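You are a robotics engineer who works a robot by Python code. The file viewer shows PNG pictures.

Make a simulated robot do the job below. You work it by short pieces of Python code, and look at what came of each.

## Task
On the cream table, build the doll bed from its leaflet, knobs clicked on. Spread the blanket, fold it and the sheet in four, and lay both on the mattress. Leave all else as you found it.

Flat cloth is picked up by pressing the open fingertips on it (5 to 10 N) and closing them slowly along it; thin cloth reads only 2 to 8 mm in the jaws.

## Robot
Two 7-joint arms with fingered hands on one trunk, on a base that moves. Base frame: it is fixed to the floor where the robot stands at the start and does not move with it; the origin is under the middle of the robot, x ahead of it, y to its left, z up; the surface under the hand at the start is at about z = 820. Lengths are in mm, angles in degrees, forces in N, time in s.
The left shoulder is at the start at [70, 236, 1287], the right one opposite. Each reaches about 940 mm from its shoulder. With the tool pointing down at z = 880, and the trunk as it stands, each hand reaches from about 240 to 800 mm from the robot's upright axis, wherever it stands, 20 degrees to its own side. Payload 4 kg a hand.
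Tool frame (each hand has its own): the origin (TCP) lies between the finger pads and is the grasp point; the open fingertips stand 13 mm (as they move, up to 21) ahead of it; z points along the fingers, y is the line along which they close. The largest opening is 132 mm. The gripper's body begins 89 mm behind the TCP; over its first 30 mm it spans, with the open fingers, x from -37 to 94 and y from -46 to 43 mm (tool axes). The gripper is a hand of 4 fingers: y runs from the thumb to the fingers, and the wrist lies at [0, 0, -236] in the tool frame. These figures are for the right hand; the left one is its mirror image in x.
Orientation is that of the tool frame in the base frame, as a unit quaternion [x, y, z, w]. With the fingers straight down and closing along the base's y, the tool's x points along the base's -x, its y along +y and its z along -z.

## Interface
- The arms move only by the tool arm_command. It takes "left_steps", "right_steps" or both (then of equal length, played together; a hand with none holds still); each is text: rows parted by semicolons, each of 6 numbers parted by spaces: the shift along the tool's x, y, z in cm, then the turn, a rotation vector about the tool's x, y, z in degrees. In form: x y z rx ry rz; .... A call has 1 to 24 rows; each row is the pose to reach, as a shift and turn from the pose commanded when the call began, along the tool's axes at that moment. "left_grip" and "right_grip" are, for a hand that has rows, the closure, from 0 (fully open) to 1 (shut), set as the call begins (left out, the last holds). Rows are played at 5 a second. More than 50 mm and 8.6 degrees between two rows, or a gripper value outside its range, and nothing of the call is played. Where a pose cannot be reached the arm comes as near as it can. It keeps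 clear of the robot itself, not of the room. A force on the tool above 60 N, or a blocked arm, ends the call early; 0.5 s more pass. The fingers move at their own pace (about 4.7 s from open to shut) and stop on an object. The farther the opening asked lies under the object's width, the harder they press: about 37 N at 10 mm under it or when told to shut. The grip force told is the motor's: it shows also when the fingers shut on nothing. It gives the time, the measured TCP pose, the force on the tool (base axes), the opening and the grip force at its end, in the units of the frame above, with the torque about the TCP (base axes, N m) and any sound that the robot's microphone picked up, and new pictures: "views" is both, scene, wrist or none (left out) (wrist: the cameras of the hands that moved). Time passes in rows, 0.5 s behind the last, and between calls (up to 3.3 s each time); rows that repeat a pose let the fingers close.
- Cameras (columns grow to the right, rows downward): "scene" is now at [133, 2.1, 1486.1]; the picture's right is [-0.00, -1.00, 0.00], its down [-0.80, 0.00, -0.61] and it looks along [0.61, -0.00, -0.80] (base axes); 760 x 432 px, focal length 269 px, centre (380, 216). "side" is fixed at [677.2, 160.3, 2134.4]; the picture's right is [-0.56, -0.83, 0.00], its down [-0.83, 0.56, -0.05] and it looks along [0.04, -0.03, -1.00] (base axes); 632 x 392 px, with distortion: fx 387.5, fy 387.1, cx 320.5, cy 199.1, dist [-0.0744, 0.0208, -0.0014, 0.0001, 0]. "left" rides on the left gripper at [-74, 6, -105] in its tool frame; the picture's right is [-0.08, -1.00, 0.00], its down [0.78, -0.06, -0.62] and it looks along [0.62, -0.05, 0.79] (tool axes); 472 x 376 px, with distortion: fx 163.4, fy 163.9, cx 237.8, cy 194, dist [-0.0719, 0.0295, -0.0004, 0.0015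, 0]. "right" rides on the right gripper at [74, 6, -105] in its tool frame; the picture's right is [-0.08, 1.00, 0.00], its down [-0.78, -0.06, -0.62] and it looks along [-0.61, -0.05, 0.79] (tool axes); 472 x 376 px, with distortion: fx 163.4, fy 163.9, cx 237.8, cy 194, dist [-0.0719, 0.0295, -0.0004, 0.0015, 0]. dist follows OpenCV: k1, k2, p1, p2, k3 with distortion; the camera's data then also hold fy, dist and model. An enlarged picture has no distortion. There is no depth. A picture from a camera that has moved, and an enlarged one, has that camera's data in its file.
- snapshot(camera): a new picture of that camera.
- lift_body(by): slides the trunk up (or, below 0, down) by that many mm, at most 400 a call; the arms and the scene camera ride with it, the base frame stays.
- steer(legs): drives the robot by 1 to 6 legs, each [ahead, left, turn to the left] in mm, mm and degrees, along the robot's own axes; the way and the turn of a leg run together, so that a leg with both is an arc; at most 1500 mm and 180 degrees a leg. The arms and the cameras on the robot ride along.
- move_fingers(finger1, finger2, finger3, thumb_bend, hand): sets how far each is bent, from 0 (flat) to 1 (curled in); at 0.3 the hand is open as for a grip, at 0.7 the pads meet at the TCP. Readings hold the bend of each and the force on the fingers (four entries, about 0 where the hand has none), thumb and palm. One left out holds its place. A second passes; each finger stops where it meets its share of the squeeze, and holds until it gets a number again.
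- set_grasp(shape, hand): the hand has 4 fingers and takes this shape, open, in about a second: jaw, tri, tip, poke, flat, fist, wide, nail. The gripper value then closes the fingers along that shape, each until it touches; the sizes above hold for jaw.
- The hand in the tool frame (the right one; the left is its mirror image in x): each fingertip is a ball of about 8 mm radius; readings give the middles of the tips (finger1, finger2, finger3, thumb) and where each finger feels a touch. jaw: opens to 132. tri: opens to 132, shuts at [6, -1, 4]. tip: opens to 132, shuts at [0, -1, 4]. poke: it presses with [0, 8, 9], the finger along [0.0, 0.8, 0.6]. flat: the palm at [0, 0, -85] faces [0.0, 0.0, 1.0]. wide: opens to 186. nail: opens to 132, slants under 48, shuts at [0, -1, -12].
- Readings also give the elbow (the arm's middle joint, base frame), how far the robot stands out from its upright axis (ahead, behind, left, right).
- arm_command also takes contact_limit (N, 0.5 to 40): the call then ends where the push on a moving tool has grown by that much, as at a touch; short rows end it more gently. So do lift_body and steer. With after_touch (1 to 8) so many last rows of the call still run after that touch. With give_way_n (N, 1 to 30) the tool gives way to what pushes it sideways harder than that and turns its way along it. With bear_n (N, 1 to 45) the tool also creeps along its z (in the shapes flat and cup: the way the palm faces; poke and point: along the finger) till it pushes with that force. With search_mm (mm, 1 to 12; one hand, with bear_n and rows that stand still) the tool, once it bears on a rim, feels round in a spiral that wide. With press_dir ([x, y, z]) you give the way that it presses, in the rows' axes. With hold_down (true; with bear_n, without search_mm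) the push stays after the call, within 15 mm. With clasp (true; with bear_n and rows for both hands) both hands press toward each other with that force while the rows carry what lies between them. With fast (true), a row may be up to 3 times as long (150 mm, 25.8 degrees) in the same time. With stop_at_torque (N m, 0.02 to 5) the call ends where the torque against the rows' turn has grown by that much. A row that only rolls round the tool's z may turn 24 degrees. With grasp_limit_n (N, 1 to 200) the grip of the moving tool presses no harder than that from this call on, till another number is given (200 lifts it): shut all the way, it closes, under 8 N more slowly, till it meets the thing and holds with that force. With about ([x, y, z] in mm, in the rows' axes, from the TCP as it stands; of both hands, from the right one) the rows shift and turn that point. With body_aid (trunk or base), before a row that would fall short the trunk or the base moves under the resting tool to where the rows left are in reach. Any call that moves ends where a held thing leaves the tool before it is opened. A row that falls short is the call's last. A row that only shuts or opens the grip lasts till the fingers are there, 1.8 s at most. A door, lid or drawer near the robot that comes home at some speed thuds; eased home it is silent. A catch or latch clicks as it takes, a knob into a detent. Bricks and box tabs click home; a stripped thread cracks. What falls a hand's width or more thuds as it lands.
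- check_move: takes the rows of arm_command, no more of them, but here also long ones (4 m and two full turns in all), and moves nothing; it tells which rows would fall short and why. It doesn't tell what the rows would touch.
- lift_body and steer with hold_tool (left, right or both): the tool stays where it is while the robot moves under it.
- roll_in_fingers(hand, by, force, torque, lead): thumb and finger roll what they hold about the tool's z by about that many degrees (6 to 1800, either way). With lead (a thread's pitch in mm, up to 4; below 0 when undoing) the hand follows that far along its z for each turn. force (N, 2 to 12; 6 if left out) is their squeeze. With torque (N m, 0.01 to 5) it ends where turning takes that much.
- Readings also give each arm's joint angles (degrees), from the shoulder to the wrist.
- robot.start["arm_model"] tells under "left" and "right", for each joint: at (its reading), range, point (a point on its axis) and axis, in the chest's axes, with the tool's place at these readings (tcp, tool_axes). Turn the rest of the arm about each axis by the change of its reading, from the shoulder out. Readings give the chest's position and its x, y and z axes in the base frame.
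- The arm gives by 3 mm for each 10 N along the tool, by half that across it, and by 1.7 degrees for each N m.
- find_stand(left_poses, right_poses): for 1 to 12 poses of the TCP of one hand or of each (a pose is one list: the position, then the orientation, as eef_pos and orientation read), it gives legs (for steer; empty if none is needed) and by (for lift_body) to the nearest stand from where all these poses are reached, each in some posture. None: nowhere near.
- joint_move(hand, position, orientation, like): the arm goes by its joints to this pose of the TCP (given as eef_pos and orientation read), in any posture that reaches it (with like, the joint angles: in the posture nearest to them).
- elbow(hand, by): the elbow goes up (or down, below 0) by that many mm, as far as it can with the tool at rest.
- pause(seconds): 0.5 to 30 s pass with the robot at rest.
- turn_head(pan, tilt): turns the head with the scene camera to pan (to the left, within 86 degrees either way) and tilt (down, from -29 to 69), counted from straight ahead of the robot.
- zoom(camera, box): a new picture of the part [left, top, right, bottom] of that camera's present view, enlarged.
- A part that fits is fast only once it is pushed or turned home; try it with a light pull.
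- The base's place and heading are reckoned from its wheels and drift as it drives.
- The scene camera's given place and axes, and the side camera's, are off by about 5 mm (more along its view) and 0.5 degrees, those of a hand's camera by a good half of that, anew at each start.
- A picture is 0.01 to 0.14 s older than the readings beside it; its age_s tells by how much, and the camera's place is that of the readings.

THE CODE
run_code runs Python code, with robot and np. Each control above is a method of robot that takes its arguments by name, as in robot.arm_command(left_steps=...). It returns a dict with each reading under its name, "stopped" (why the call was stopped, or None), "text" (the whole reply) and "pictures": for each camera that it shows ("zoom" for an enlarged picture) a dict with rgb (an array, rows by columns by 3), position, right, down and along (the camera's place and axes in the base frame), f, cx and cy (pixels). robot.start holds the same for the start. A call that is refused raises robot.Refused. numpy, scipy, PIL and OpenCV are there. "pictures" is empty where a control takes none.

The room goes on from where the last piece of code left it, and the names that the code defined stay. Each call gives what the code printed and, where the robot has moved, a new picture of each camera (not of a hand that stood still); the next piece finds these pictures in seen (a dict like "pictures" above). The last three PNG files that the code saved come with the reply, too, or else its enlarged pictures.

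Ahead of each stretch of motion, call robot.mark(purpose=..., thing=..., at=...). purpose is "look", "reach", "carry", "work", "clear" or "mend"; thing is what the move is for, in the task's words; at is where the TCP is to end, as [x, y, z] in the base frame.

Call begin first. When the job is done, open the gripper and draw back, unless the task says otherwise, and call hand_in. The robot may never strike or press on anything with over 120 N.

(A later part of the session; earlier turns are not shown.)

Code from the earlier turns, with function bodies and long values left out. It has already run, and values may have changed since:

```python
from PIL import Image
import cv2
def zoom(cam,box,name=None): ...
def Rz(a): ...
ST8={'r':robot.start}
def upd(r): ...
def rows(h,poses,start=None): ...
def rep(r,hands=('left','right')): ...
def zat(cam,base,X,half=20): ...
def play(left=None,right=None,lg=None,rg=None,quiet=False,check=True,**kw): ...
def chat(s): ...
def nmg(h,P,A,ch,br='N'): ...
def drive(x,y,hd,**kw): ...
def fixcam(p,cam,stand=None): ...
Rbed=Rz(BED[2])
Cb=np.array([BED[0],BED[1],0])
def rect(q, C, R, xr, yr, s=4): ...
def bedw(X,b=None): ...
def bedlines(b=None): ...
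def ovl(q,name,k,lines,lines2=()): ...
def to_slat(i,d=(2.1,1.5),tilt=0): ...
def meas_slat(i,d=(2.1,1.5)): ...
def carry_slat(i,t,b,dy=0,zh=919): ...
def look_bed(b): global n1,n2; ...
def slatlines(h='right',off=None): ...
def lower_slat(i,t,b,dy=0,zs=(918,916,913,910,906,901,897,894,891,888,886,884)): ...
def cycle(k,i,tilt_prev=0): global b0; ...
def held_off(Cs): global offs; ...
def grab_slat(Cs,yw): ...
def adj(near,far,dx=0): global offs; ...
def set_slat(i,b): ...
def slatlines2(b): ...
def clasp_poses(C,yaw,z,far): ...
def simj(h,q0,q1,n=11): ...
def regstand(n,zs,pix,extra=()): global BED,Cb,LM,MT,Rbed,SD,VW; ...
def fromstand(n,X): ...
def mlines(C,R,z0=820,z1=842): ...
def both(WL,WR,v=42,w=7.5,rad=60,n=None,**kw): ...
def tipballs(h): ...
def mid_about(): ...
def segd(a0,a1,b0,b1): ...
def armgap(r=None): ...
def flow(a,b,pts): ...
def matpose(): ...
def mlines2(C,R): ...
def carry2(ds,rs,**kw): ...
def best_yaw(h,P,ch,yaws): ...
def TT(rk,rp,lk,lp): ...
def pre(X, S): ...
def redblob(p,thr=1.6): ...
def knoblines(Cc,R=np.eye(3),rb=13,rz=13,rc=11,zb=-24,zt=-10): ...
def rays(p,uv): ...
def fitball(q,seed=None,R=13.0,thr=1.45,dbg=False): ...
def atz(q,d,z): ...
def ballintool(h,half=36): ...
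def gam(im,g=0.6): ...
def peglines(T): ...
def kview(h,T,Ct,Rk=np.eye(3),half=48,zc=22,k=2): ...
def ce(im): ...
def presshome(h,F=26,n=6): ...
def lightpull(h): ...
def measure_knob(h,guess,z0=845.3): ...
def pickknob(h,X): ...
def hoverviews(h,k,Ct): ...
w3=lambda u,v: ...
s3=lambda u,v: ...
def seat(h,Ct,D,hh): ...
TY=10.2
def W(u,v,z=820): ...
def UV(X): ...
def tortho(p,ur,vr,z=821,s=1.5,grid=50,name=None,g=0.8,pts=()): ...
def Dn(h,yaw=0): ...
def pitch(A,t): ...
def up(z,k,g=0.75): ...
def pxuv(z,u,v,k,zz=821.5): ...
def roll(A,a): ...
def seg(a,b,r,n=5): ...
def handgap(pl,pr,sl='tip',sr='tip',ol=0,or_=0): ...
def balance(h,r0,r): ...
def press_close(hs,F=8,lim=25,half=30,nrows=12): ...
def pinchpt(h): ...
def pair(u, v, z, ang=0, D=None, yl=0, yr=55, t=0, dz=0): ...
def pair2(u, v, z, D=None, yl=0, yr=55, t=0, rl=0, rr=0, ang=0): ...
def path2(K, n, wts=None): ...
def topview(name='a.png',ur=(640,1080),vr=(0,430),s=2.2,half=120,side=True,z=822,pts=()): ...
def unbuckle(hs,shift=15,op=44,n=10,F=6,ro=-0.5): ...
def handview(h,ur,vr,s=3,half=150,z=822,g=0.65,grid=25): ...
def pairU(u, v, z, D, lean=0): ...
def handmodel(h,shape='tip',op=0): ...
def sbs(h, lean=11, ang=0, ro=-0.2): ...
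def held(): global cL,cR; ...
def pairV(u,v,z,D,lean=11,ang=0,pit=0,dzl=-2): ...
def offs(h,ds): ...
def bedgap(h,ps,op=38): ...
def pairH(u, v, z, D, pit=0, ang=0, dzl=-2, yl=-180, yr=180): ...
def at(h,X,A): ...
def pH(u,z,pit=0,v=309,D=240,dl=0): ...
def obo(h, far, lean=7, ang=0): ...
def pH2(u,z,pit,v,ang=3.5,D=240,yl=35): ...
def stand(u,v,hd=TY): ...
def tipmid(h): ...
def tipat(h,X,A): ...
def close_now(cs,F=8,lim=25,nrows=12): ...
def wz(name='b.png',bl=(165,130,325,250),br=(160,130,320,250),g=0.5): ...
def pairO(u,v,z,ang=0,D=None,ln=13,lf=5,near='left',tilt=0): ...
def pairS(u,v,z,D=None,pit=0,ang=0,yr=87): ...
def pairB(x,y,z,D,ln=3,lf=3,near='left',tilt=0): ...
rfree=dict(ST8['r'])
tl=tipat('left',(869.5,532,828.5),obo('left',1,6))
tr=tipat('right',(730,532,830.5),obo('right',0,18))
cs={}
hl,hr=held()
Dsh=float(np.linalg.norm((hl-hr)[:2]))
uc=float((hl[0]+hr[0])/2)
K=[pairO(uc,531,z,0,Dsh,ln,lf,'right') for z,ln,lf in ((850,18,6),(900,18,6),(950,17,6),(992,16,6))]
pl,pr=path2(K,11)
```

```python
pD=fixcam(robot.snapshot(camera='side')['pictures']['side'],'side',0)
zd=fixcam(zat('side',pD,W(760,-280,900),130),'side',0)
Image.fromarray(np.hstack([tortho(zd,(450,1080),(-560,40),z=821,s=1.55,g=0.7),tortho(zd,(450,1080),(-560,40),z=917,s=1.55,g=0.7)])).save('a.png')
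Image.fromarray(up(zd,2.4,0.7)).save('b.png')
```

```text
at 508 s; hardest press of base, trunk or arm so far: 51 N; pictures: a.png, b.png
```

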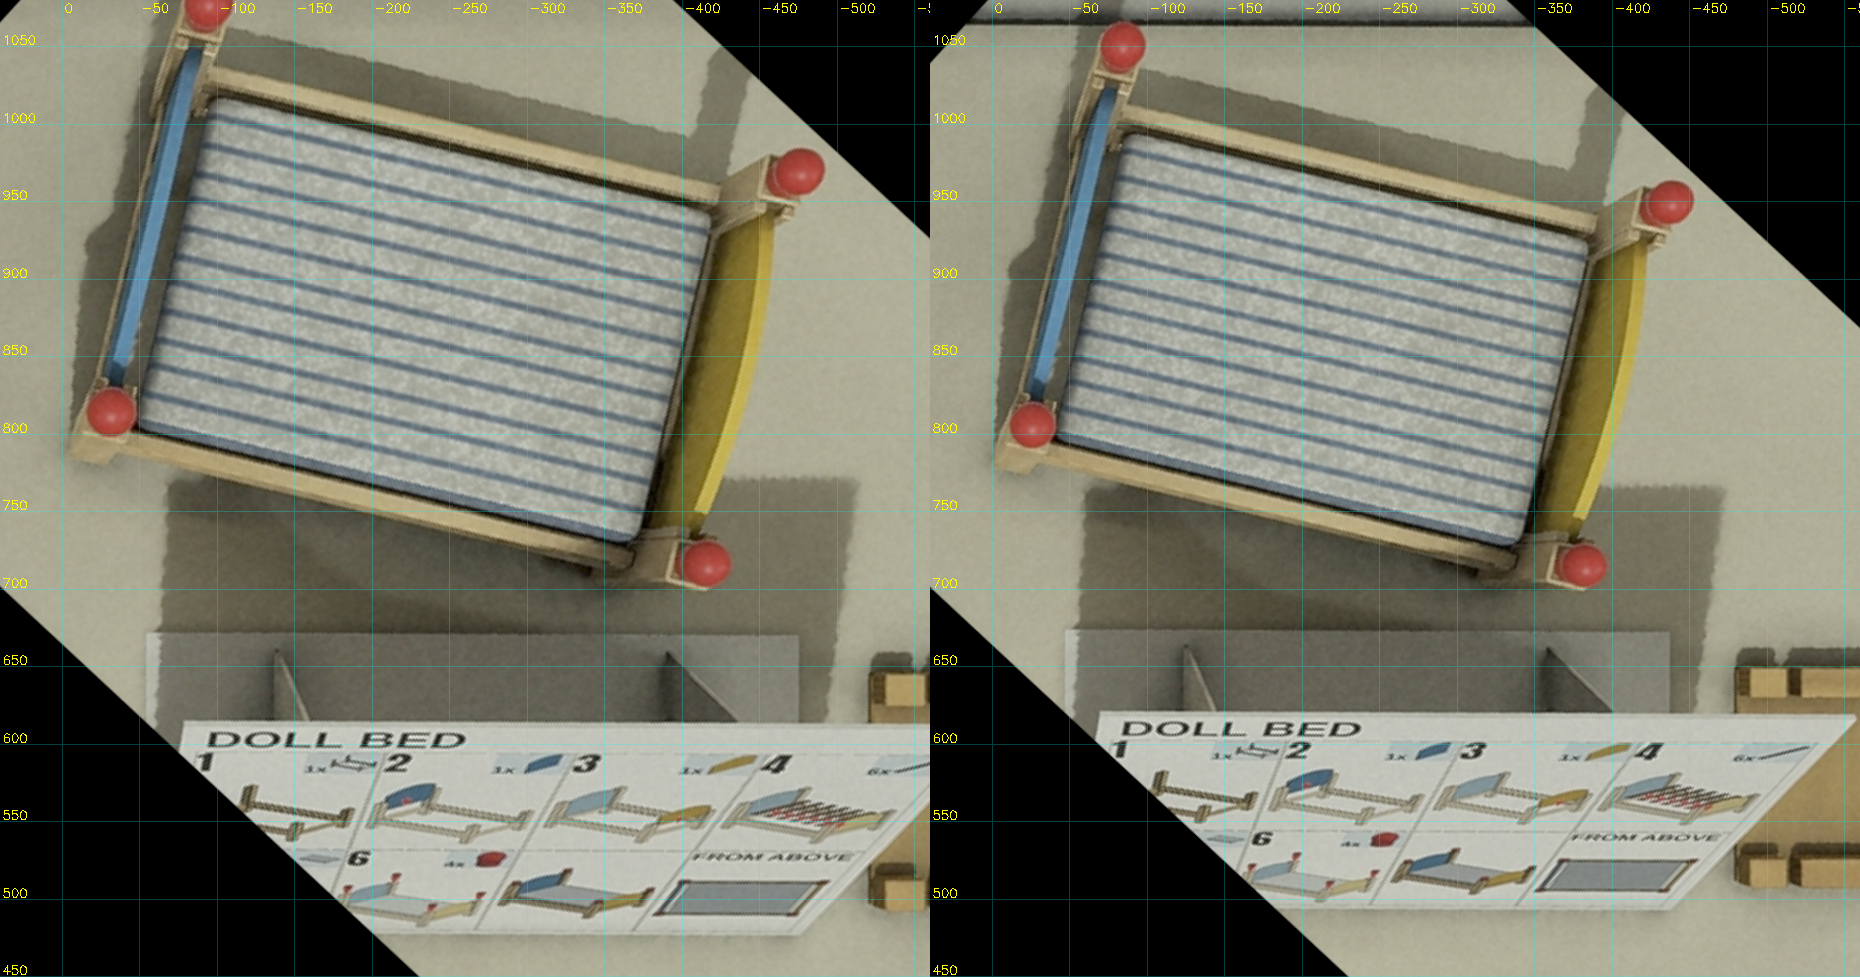

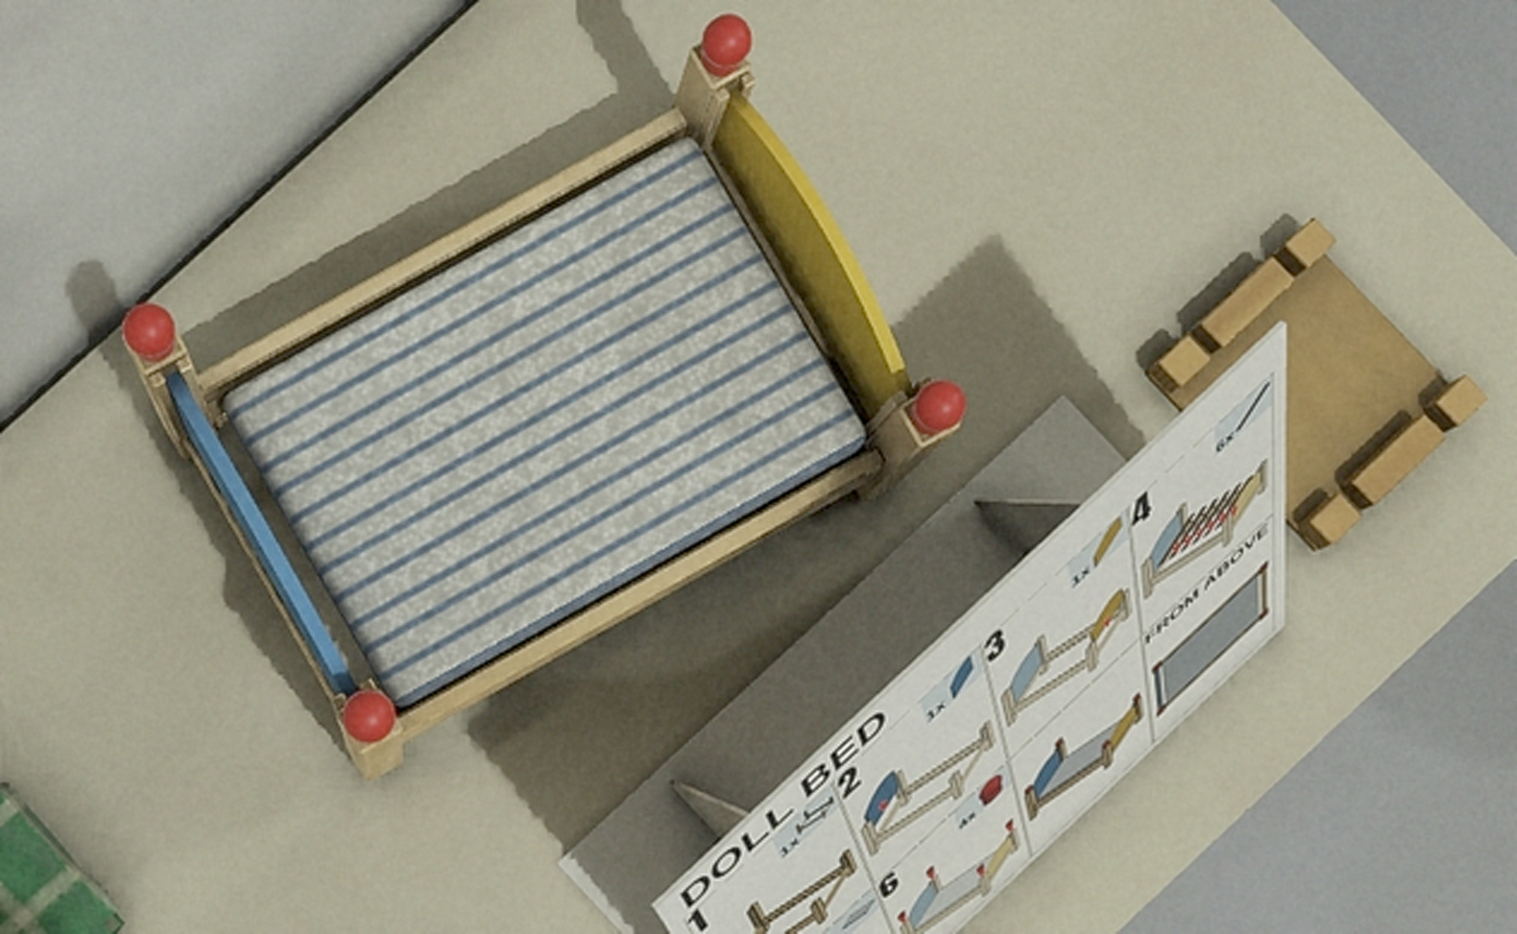

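```python
def topre(p,S,dz):
    c=ST8['r']['robot x, y, heading'];P=pre(p[0],S);P[2]=p[0][2]-dz
    return (P,Rz(c[2]-S[2])@p[1])
LAYS=((-152,1215),(-152,1068),(-146,1047),(-122,1024),(-80,985),(-45,955),(-22,943))
def trystand(S,dz,ln,lf,LAY,D,near,tilt=0):
    K=[pairB(0,y,z,D,ln,lf,near,tilt) for y,z in LAY]
    Kl=[topre(k[0],S,dz) for k in K];Kr=[topre(k[1],S,dz) for k in K]
    t=robot.check_move(left_steps=rows('left',Kl),right_steps=rows('right',Kr))['text']
    ch=chat((*S,ST8['r']['chest position'][2]+dz))
    m=[round(min(nmg(h,*k[j],ch) for k in (K[0],K[1],K[-1]))) for j,h in enumerate(('left','right'))]
    return ' / '.join(l[:130] for l in t.split('\n') if 'fingertips' not in l),m
for (u0,v0,hd) in ((365,-140,-4),(365,-200,4),(365,-200,-4),(365,-260,4),(365,-260,10),(365,-140,4)):
    for ln,lf in ((8,8),(12,8)):
        print(u0,v0,hd,ln,lf,trystand(stand(u0,v0,hd),165,ln,lf,LAYS,Dsh,'right'))
```

```text
365 -140 -4 8 8 ('every row is in reach', [7, 17])
365 -140 -4 12 8 ('every row is in reach', [7, 14])
365 -200 4 8 8 ('every row is in reach', [7, 13])
365 -200 4 12 8 ('every row is in reach', [7, 10])
365 -200 -4 8 8 ('every row is in reach', [17, 17])
365 -200 -4 12 8 ('every row is in reach', [17, 16])
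365 -260 4 8 8 ('every row is in reach', [15, 16])
365 -260 4 12 8 ('every row is in reach', [15, 15])
365 -260 10 8 8 ('every row is in reach', [8, 12])
365 -260 10 12 8 ('every row is in reach', [8, 10])
365 -140 4 8 8 ("left hand would fall short: row 1, 2, 3, 4, 5, 6, 7 (row 1: the arm would meet the robot's body; short by 90.0 mm and 0.0 degrees;", [-1, 10])
365 -140 4 12 8 ("left hand would fall short: row 1, 2, 3, 4, 5 (row 1: the arm would meet the robot's body; short by 90.0 mm and 0.0 degrees; the l", [-1, 7])
at 508 s; hardest press of base, trunk or arm so far: 51 N; pictures: scene, side
```

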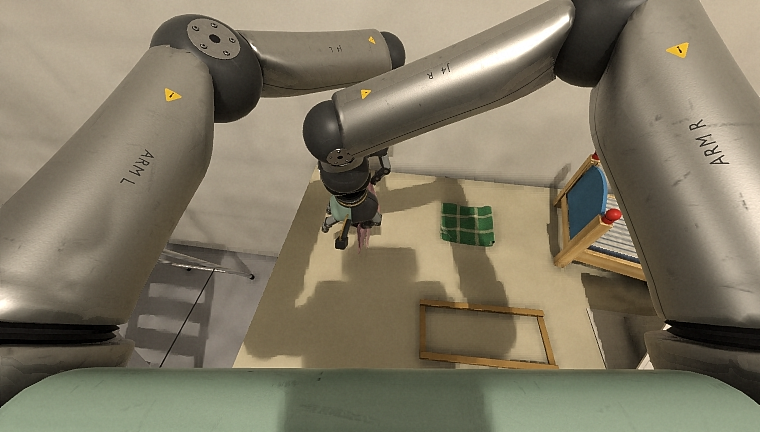

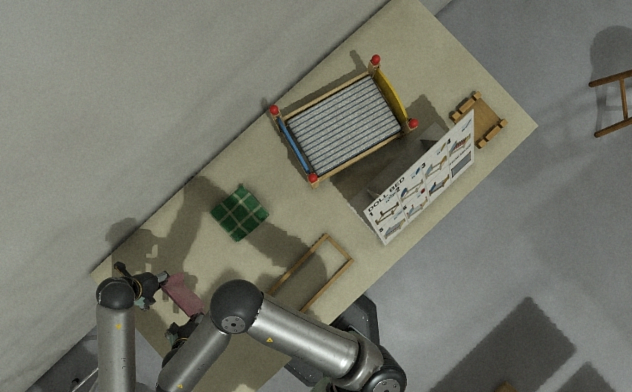

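```python
Sb=stand(365,-200,-4);dz=165
k0=pairB(0,-140,1212,Dsh,10,8,'right');K=[[topre(k0[0],Sb,dz),topre(k0[1],Sb,dz)]]
pl,pr=path2(K,7)
print([handgap(a,b) for a,b in zip(pl,pr)],UV(pr[-1][0]))
robot.mark(purpose='carry',thing='sheet',at=np.round(pairB(0,-22,943,Dsh,10,8,'right')[1][0]).tolist())
play(pl,pr,lg=1.0,rg=1.0,grasp_limit_n=25);print(armgap())
r=upd(robot.lift_body(by=dz));rep(r);print(r['chest position'],held())
```

```text
[48, 46, 45, 43, 42, 41, 41] [ 674.   445.8 1051.7]
left P [ 716.6  603.3 1047.3] yaw 18.5 z-axis [-0.131, -0.038, -0.991] F [-0.1, -0.4, 0.0] T [0.04, 0.0, -0.01] gap 5.3 grip 25.6 q [115, -5, -121, 70, -70, 42, -107] elb [491.1, 748.0, 1420.0]
right P [ 585.1  556.7 1051.8] yaw 18.6 z-axis [0.166, 0.058, -0.984] F [1.0, -0.6, -0.6] T [0.14, 0.14, 0.01] gap 0.0 grip 10.9 q [120, 16, -106, 126, -71, 9, 109] elb [626.0, 286.1, 1451.9]
t 510.3 stopped: None | left joints allow a turn about the tool's z of: [90.0, -280.0] | right joints allow a turn about the tool's z of: [60.0, -290.0] | hardest press of base, trunk or arm so far: 51 N
154
left P [ 717.5  604.1 1211.1] yaw 18.4 z-axis [-0.131, -0.039, -0.991] F [0.3, -0.5, 0.1] T [0.06, 0.07, -0.02] gap 5.3 grip 25.2 q [115, -5, -122, 70, -70, 42, -107] elb [490.0, 748.1, 1585.1]
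right P [ 585.6  557.3 1216.4] yaw 19.1 z-axis [0.166, 0.058, -0.984] F [1.0, -0.7, -0.3] T [0.16, 0.14, 0.01] gap 0.0 grip 11.0 q [120, 16, -106, 126, -70, 10, 108] elb [625.0, 286.1, 1618.8]
t 513.2 stopped: None | hardest press of base, trunk or arm so far: 51 N
[185.1, 457.0, 1453.0] (array([ 812.9,  466. , 1207.7]), array([ 675.6,  444.4, 1211.1]))
at 514 s; hardest press of base, trunk or arm so far: 51 N; pictures: scene, right, left, side
```

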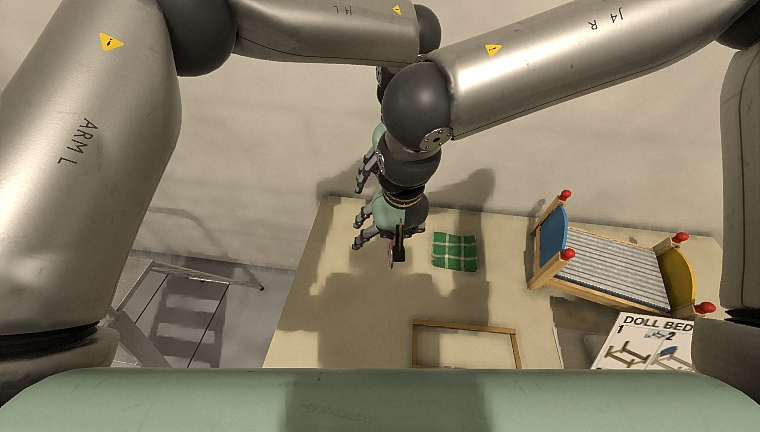

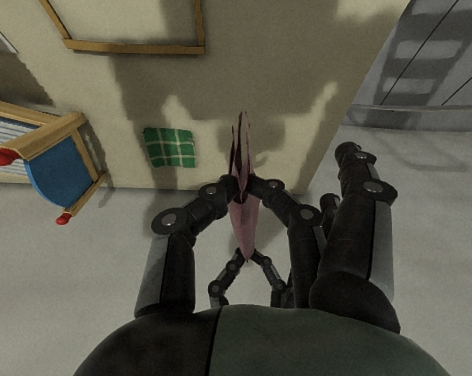

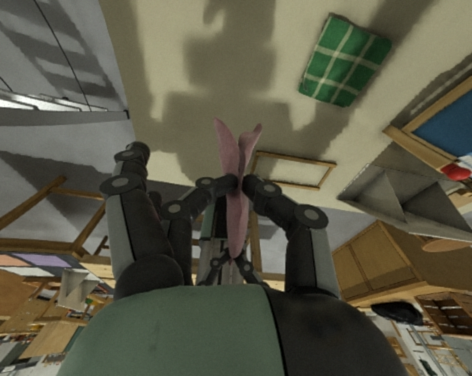

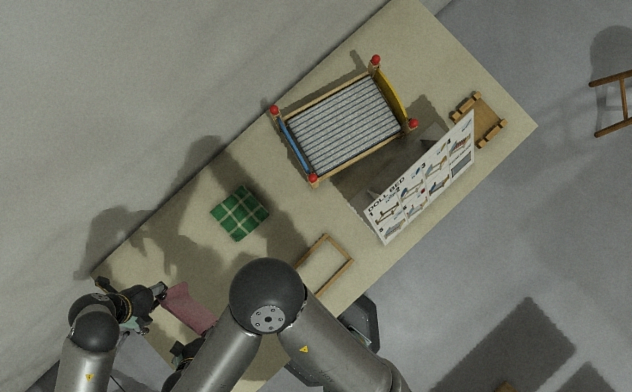

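```python
drive(*Sb);print(held(),armgap())
pS=fixcam(robot.snapshot(camera='scene')['pictures']['scene'],'scene')
pl_=fixcam(robot.snapshot(camera='left')['pictures']['left'],'left');pr_=fixcam(robot.snapshot(camera='right')['pictures']['right'],'right')
zs=fixcam(zat('scene',pS,bedw([0,0,930]),105),'scene')
ovl(zs,'a.png',2,bedlines())
Image.fromarray(np.hstack([ovl(pl_,None,2,bedlines()),ovl(pr_,None,2,bedlines())])).save('b.png')
```

```text
left P [ 949.5 -200.  1211.7] yaw -3.7 z-axis [-0.137, 0.014, -0.99] F [-0.2, -0.2, 0.1] T [0.01, 0.01, 0.01] gap 5.3 grip 25.4 q [115, -5, -121, 70, -70, 42, -107] elb [794.1, 20.1, 1585.9]
right P [ 810.1 -194.  1217.1] yaw -3.0 z-axis [0.175, -0.007, -0.985] F [0.7, -1.0, -0.2] T [0.18, 0.07, 0.02] gap 0.0 grip 10.5 q [120, 16, -106, 126, -70, 10, 108] elb [745.9, -458.9, 1619.0]
t 517.9 stopped: None | hardest press of base, trunk or arm so far: 51 N
[396.0, -132.9, -3.9] [401.5, -136.6, 1452.8]
(array([ 898.3, -366.3, 1208.3]), array([ 763.5, -334.7, 1212.3])) 155
at 518 s; hardest press of base, trunk or arm so far: 51 N; pictures: scene, right, left, side, a.png, b.png
```

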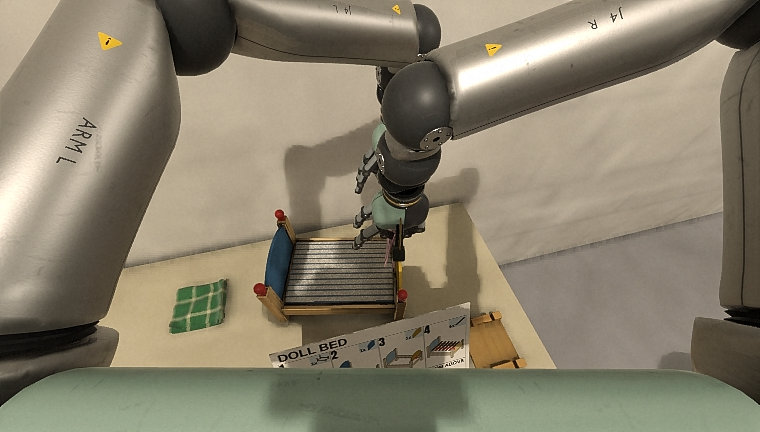

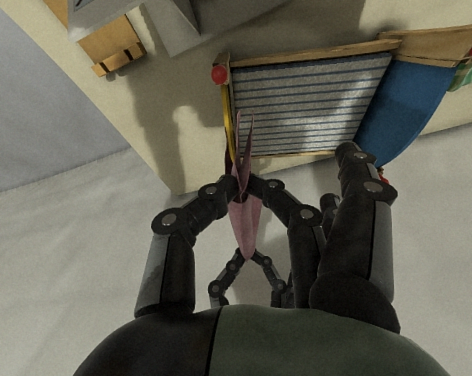

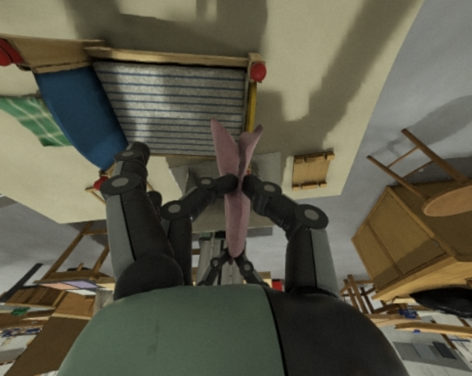

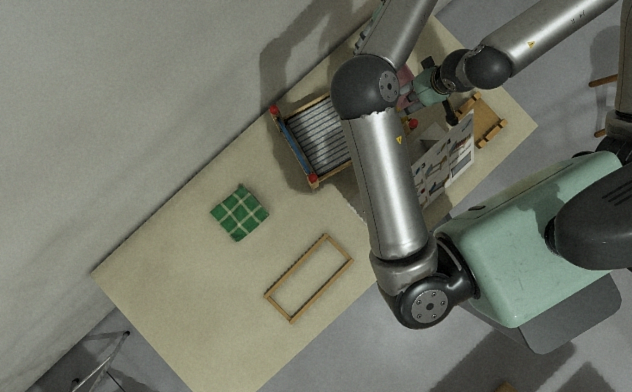

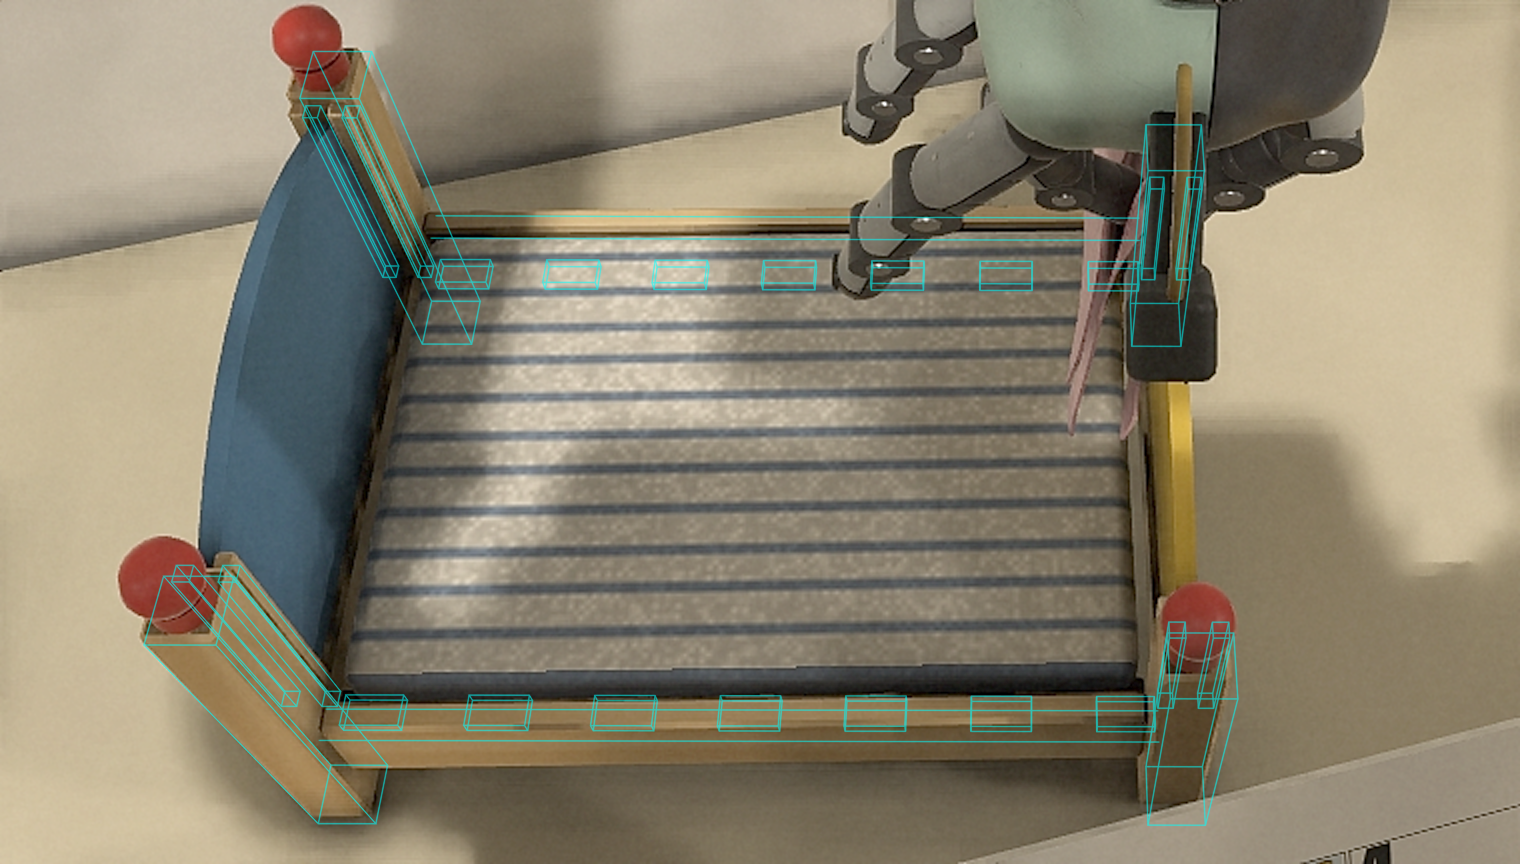

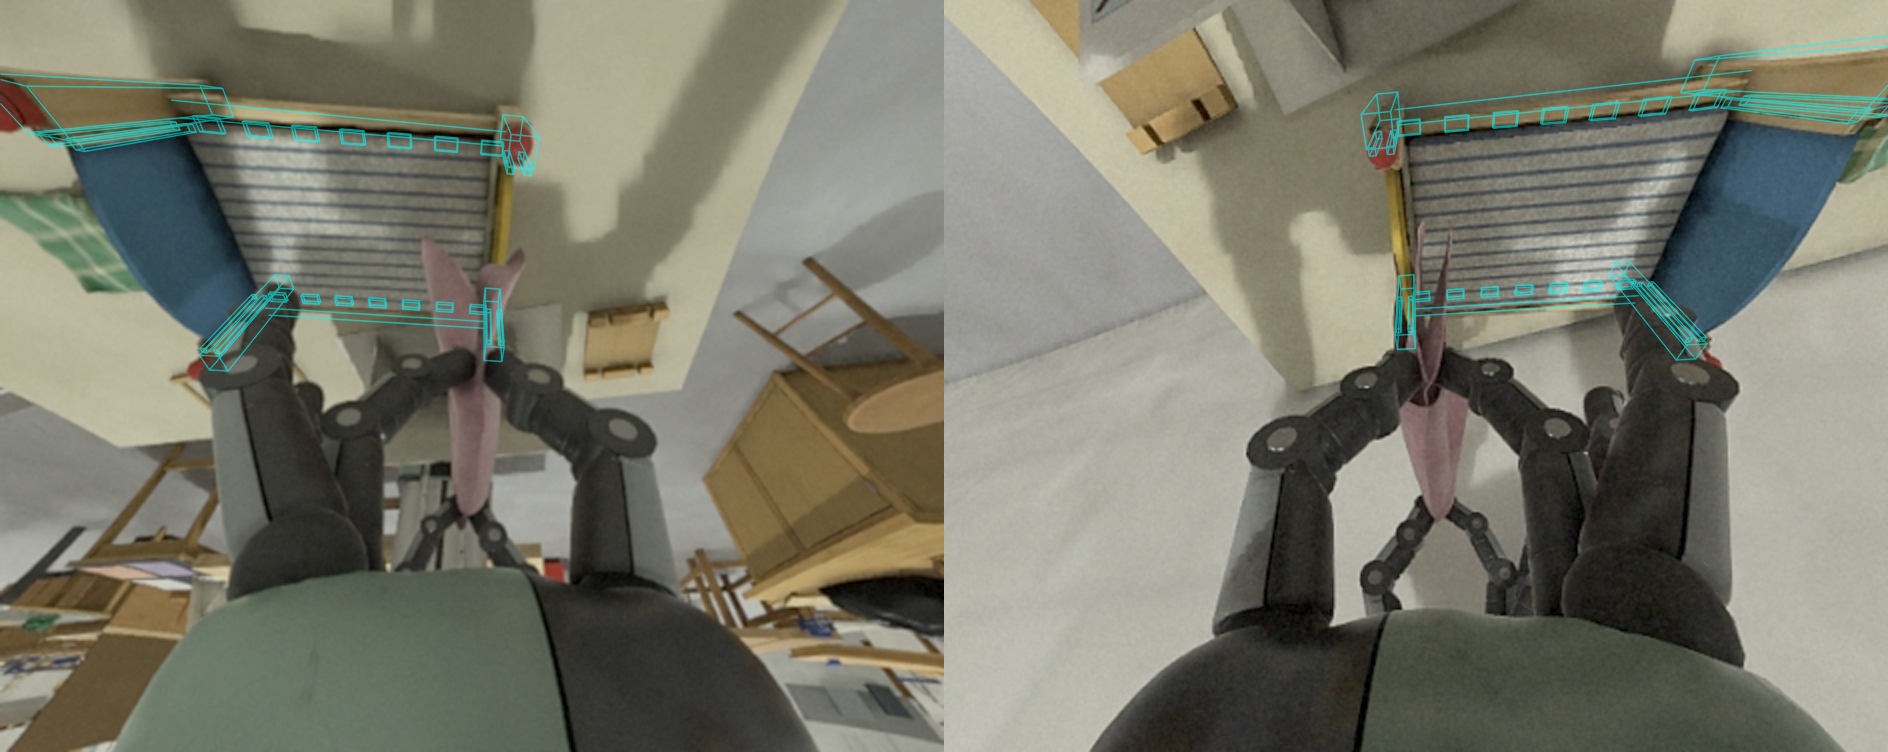

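```python
def bortho(p,z=917,s=2.0,xr=(-135,135),yr=(-200,200),g=0.7,pts=()):
    im,us,vs=rect(p,np.array([Cb[0],Cb[1],z],float),Rbed,xr,yr,s);im=gam(im,g);ov=im.copy();H,Wd=im.shape[:2]
    for x in range(-100,101,50): cv2.line(ov,(0,int((xr[1]-x)*s)),(Wd,int((xr[1]-x)*s)),(0,255,255),1);cv2.putText(im,str(x),(2,int((xr[1]-x)*s)-2),0,0.42,(255,255,0),1)
    for y in range(-150,151,50): cv2.line(ov,(int((yr[1]-y)*s),0),(int((yr[1]-y)*s),H),(0,255,255),1);cv2.putText(im,str(y),(int((yr[1]-y)*s)+2,12),0,0.42,(255,255,0),1)
    im=cv2.addWeighted(ov,0.3,im,0.7,0)
    for (x,y) in pts: cv2.circle(im,(int((yr[1]-y)*s),int((xr[1]-x)*s)),4,(255,0,255),1)
    return im
zl=fixcam(zoom('left',[70,20,290,195]),'left');zr=fixcam(zoom('right',[200,20,420,195]),'right')
Image.fromarray(np.vstack([np.hstack([bortho(zs,s=2.3),bortho(zl,s=2.3)]),np.hstack([bortho(zr,s=2.3),np.zeros_like(bortho(zr,s=2.3))])])).save('a.png')
```

```text
at 518 s; hardest press of base, trunk or arm so far: 51 N; pictures: a.png
```

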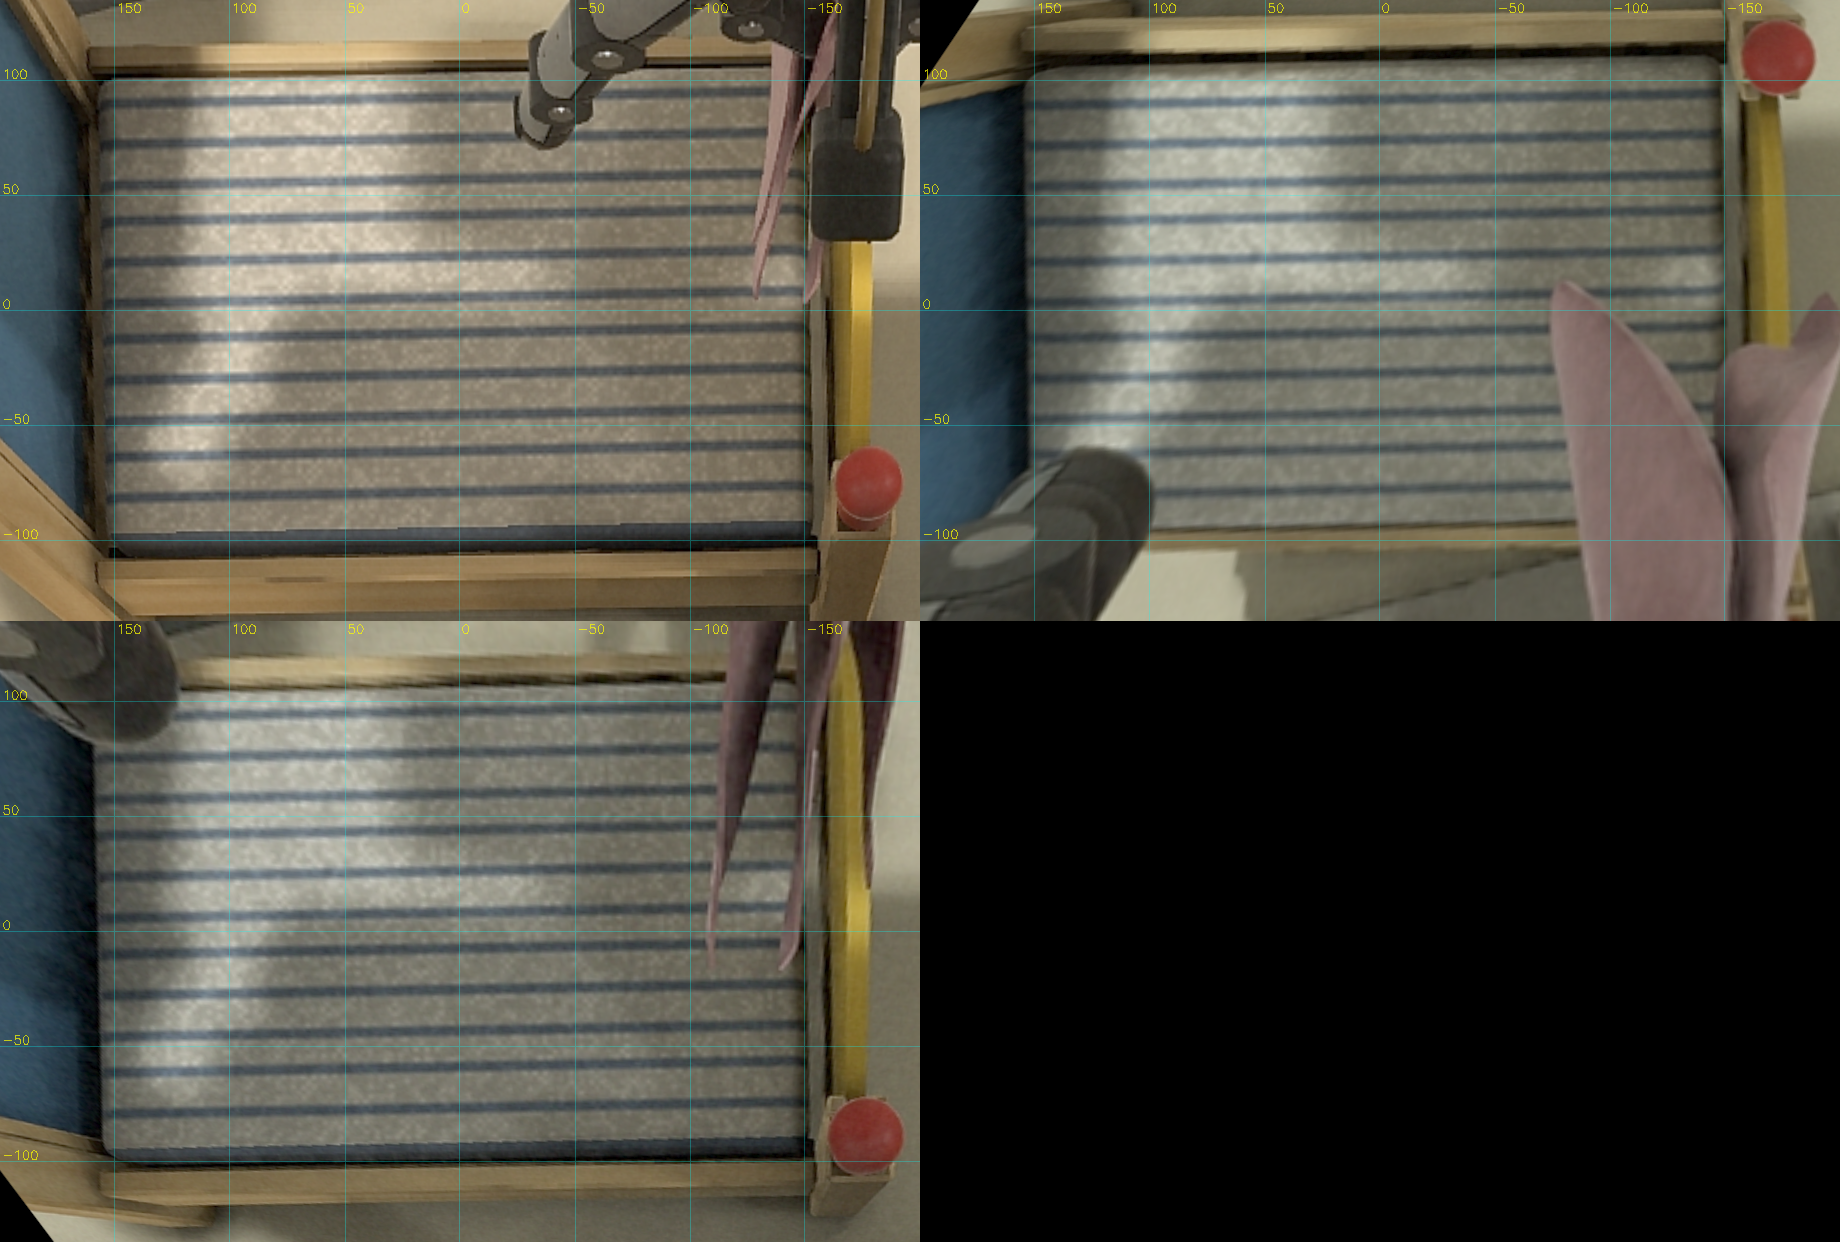

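```python
Cb=Cb+Rbed@[5.5,2.2,0];Rbed=Rz(-3.47+0.95);BA=-3.47+0.95-TY
def inbed(X): return Rbed.T@(W(*X)-Cb)
print([inbed(x) for x in held()])
def pS_(y,z,x=0,ln=9,tilt=0): return pairB(x,y,z,Dsh,ln,8,'right',tilt)
def leafgap(h,ps):
    hm,rr=handmodel(h,'tip',0);o=[]
    for P,A in ps:
        X=np.array([UV(p) for p in hm@A.T+P]);o.append(round((np.hypot(np.maximum(X[:,0]-637,0),np.maximum(X[:,2]-1088,0))-rr).min()))
    return o
K=[pS_(-130,1150),pS_(-130,1090),pS_(-140,1066),pS_(-153,1057)]
pl,pr=path2(K,11);print(leafgap('right',pr))
play(pl,pr,views='wrist');print([inbed(x) for x in held()],armgap())
wz(bl=(150,50,330,200),br=(150,50,330,200),g=0.6)
```

```text
[array([  62.1, -144.8, 1208.3]), array([ -76.2, -143.7, 1212.3])]
[157, 149, 141, 134, 128, 114, 97, 82, 67, 59, 56]
left P [ 957.3 -208.  1057.2] yaw -2.4 z-axis [-0.138, 0.005, -0.99] F [-1.0, -0.3, 0.1] T [0.05, 0.04, 0.0] gap 5.3 grip 25.1 q [98, -9, -128, 61, -60, 33, -105] elb [813.0, -2.9, 1485.0]
right P [ 816.4 -202.9 1061.8] yaw -2.4 z-axis [0.157, -0.005, -0.988] F [1.9, -1.2, -0.2] T [0.22, 0.1, 0.02] gap 0.0 grip 11.4 q [103, 12, -120, 119, -62, -10, 102] elb [788.0, -441.0, 1517.8]
t 521.7 stopped: None | left joints allow a turn about the tool's z of: [80.0, -290.0] | right joints allow a turn about the tool's z of: [70.0, -280.0] | hardest press of base, trunk or arm so far: 51 N
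[array([  70.3, -152.5, 1053.8]), array([ -69.6, -152.3, 1057. ])] 143
at 522 s; hardest press of base, trunk or arm so far: 51 N; pictures: scene, right, left, side, b.png
```

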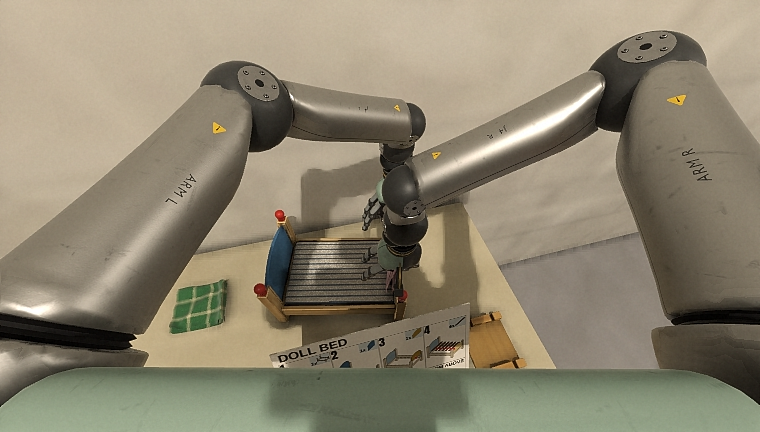

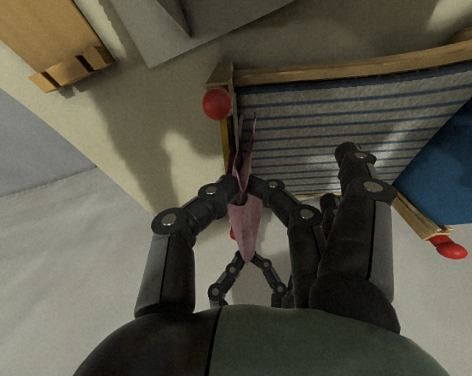

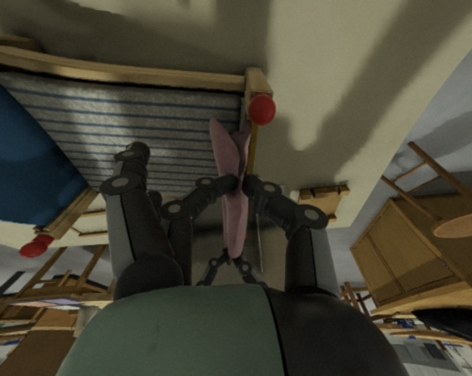

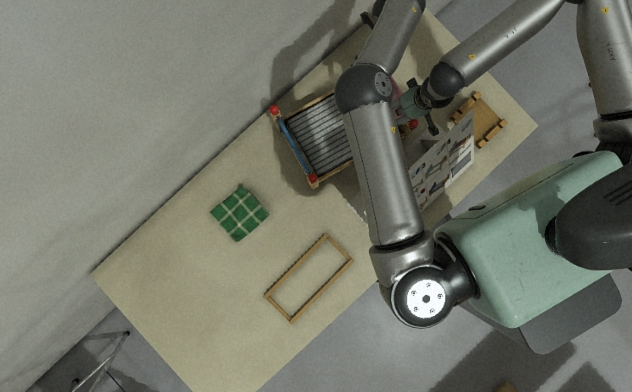

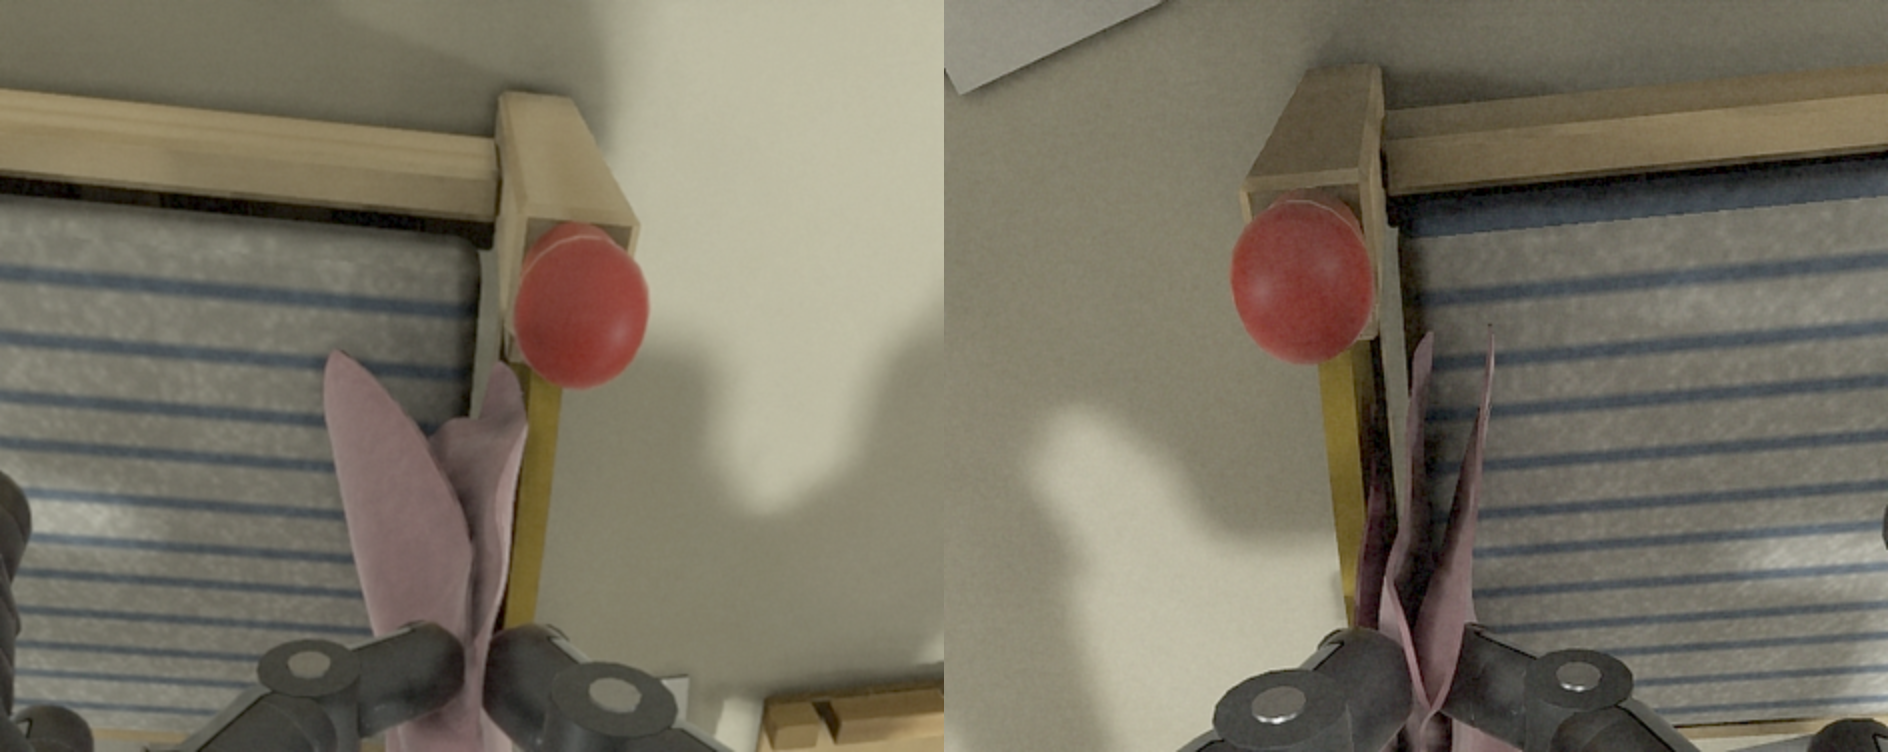

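```python
K=[pS_(y,z) for y,z in ((-150,1047),(-135,1038),(-105,1018),(-62,980),(-28,954),(-10,945),(-2,943))]
pl,pr=path2(K,15);print(leafgap('right',pr))
play(pl,pr,views='wrist');print([inbed(x) for x in held()],armgap())
wz(bl=(190,70,430,260),br=(50,70,290,260),g=0.6)
```

```text
[50, 44, 41, 38, 36, 34, 35, 36, 39, 41, 44, 46, 49, 51, 52]
left P [963.7 -57.8 943. ] yaw -2.4 z-axis [-0.138, 0.001, -0.99] F [-0.5, -0.2, 0.0] T [0.02, 0.04, 0.01] gap 5.3 grip 24.6 q [86, 10, -126, 66, -58, 18, -119] elb [827.1, 109.1, 1411.9]
right P [824.1 -52.5 947.1] yaw -2.4 z-axis [0.155, -0.007, -0.988] F [1.2, -0.9, 0.1] T [0.18, 0.08, 0.02] gap 0.0 grip 11.4 q [82, -12, -118, 85, -64, -15, 96] elb [785.9, -298.9, 1392.0]
t 525.9 stopped: None | left joints allow a turn about the tool's z of: [60.0, -310.0] | right joints allow a turn about the tool's z of: [90.0, -280.0] | hardest press of base, trunk or arm so far: 51 N
[array([ 70.1,  -2.2, 939.6]), array([-68.6,  -1.8, 942.3])] 150
at 526 s; hardest press of base, trunk or arm so far: 51 N; pictures: scene, right, left, side, b.png
```

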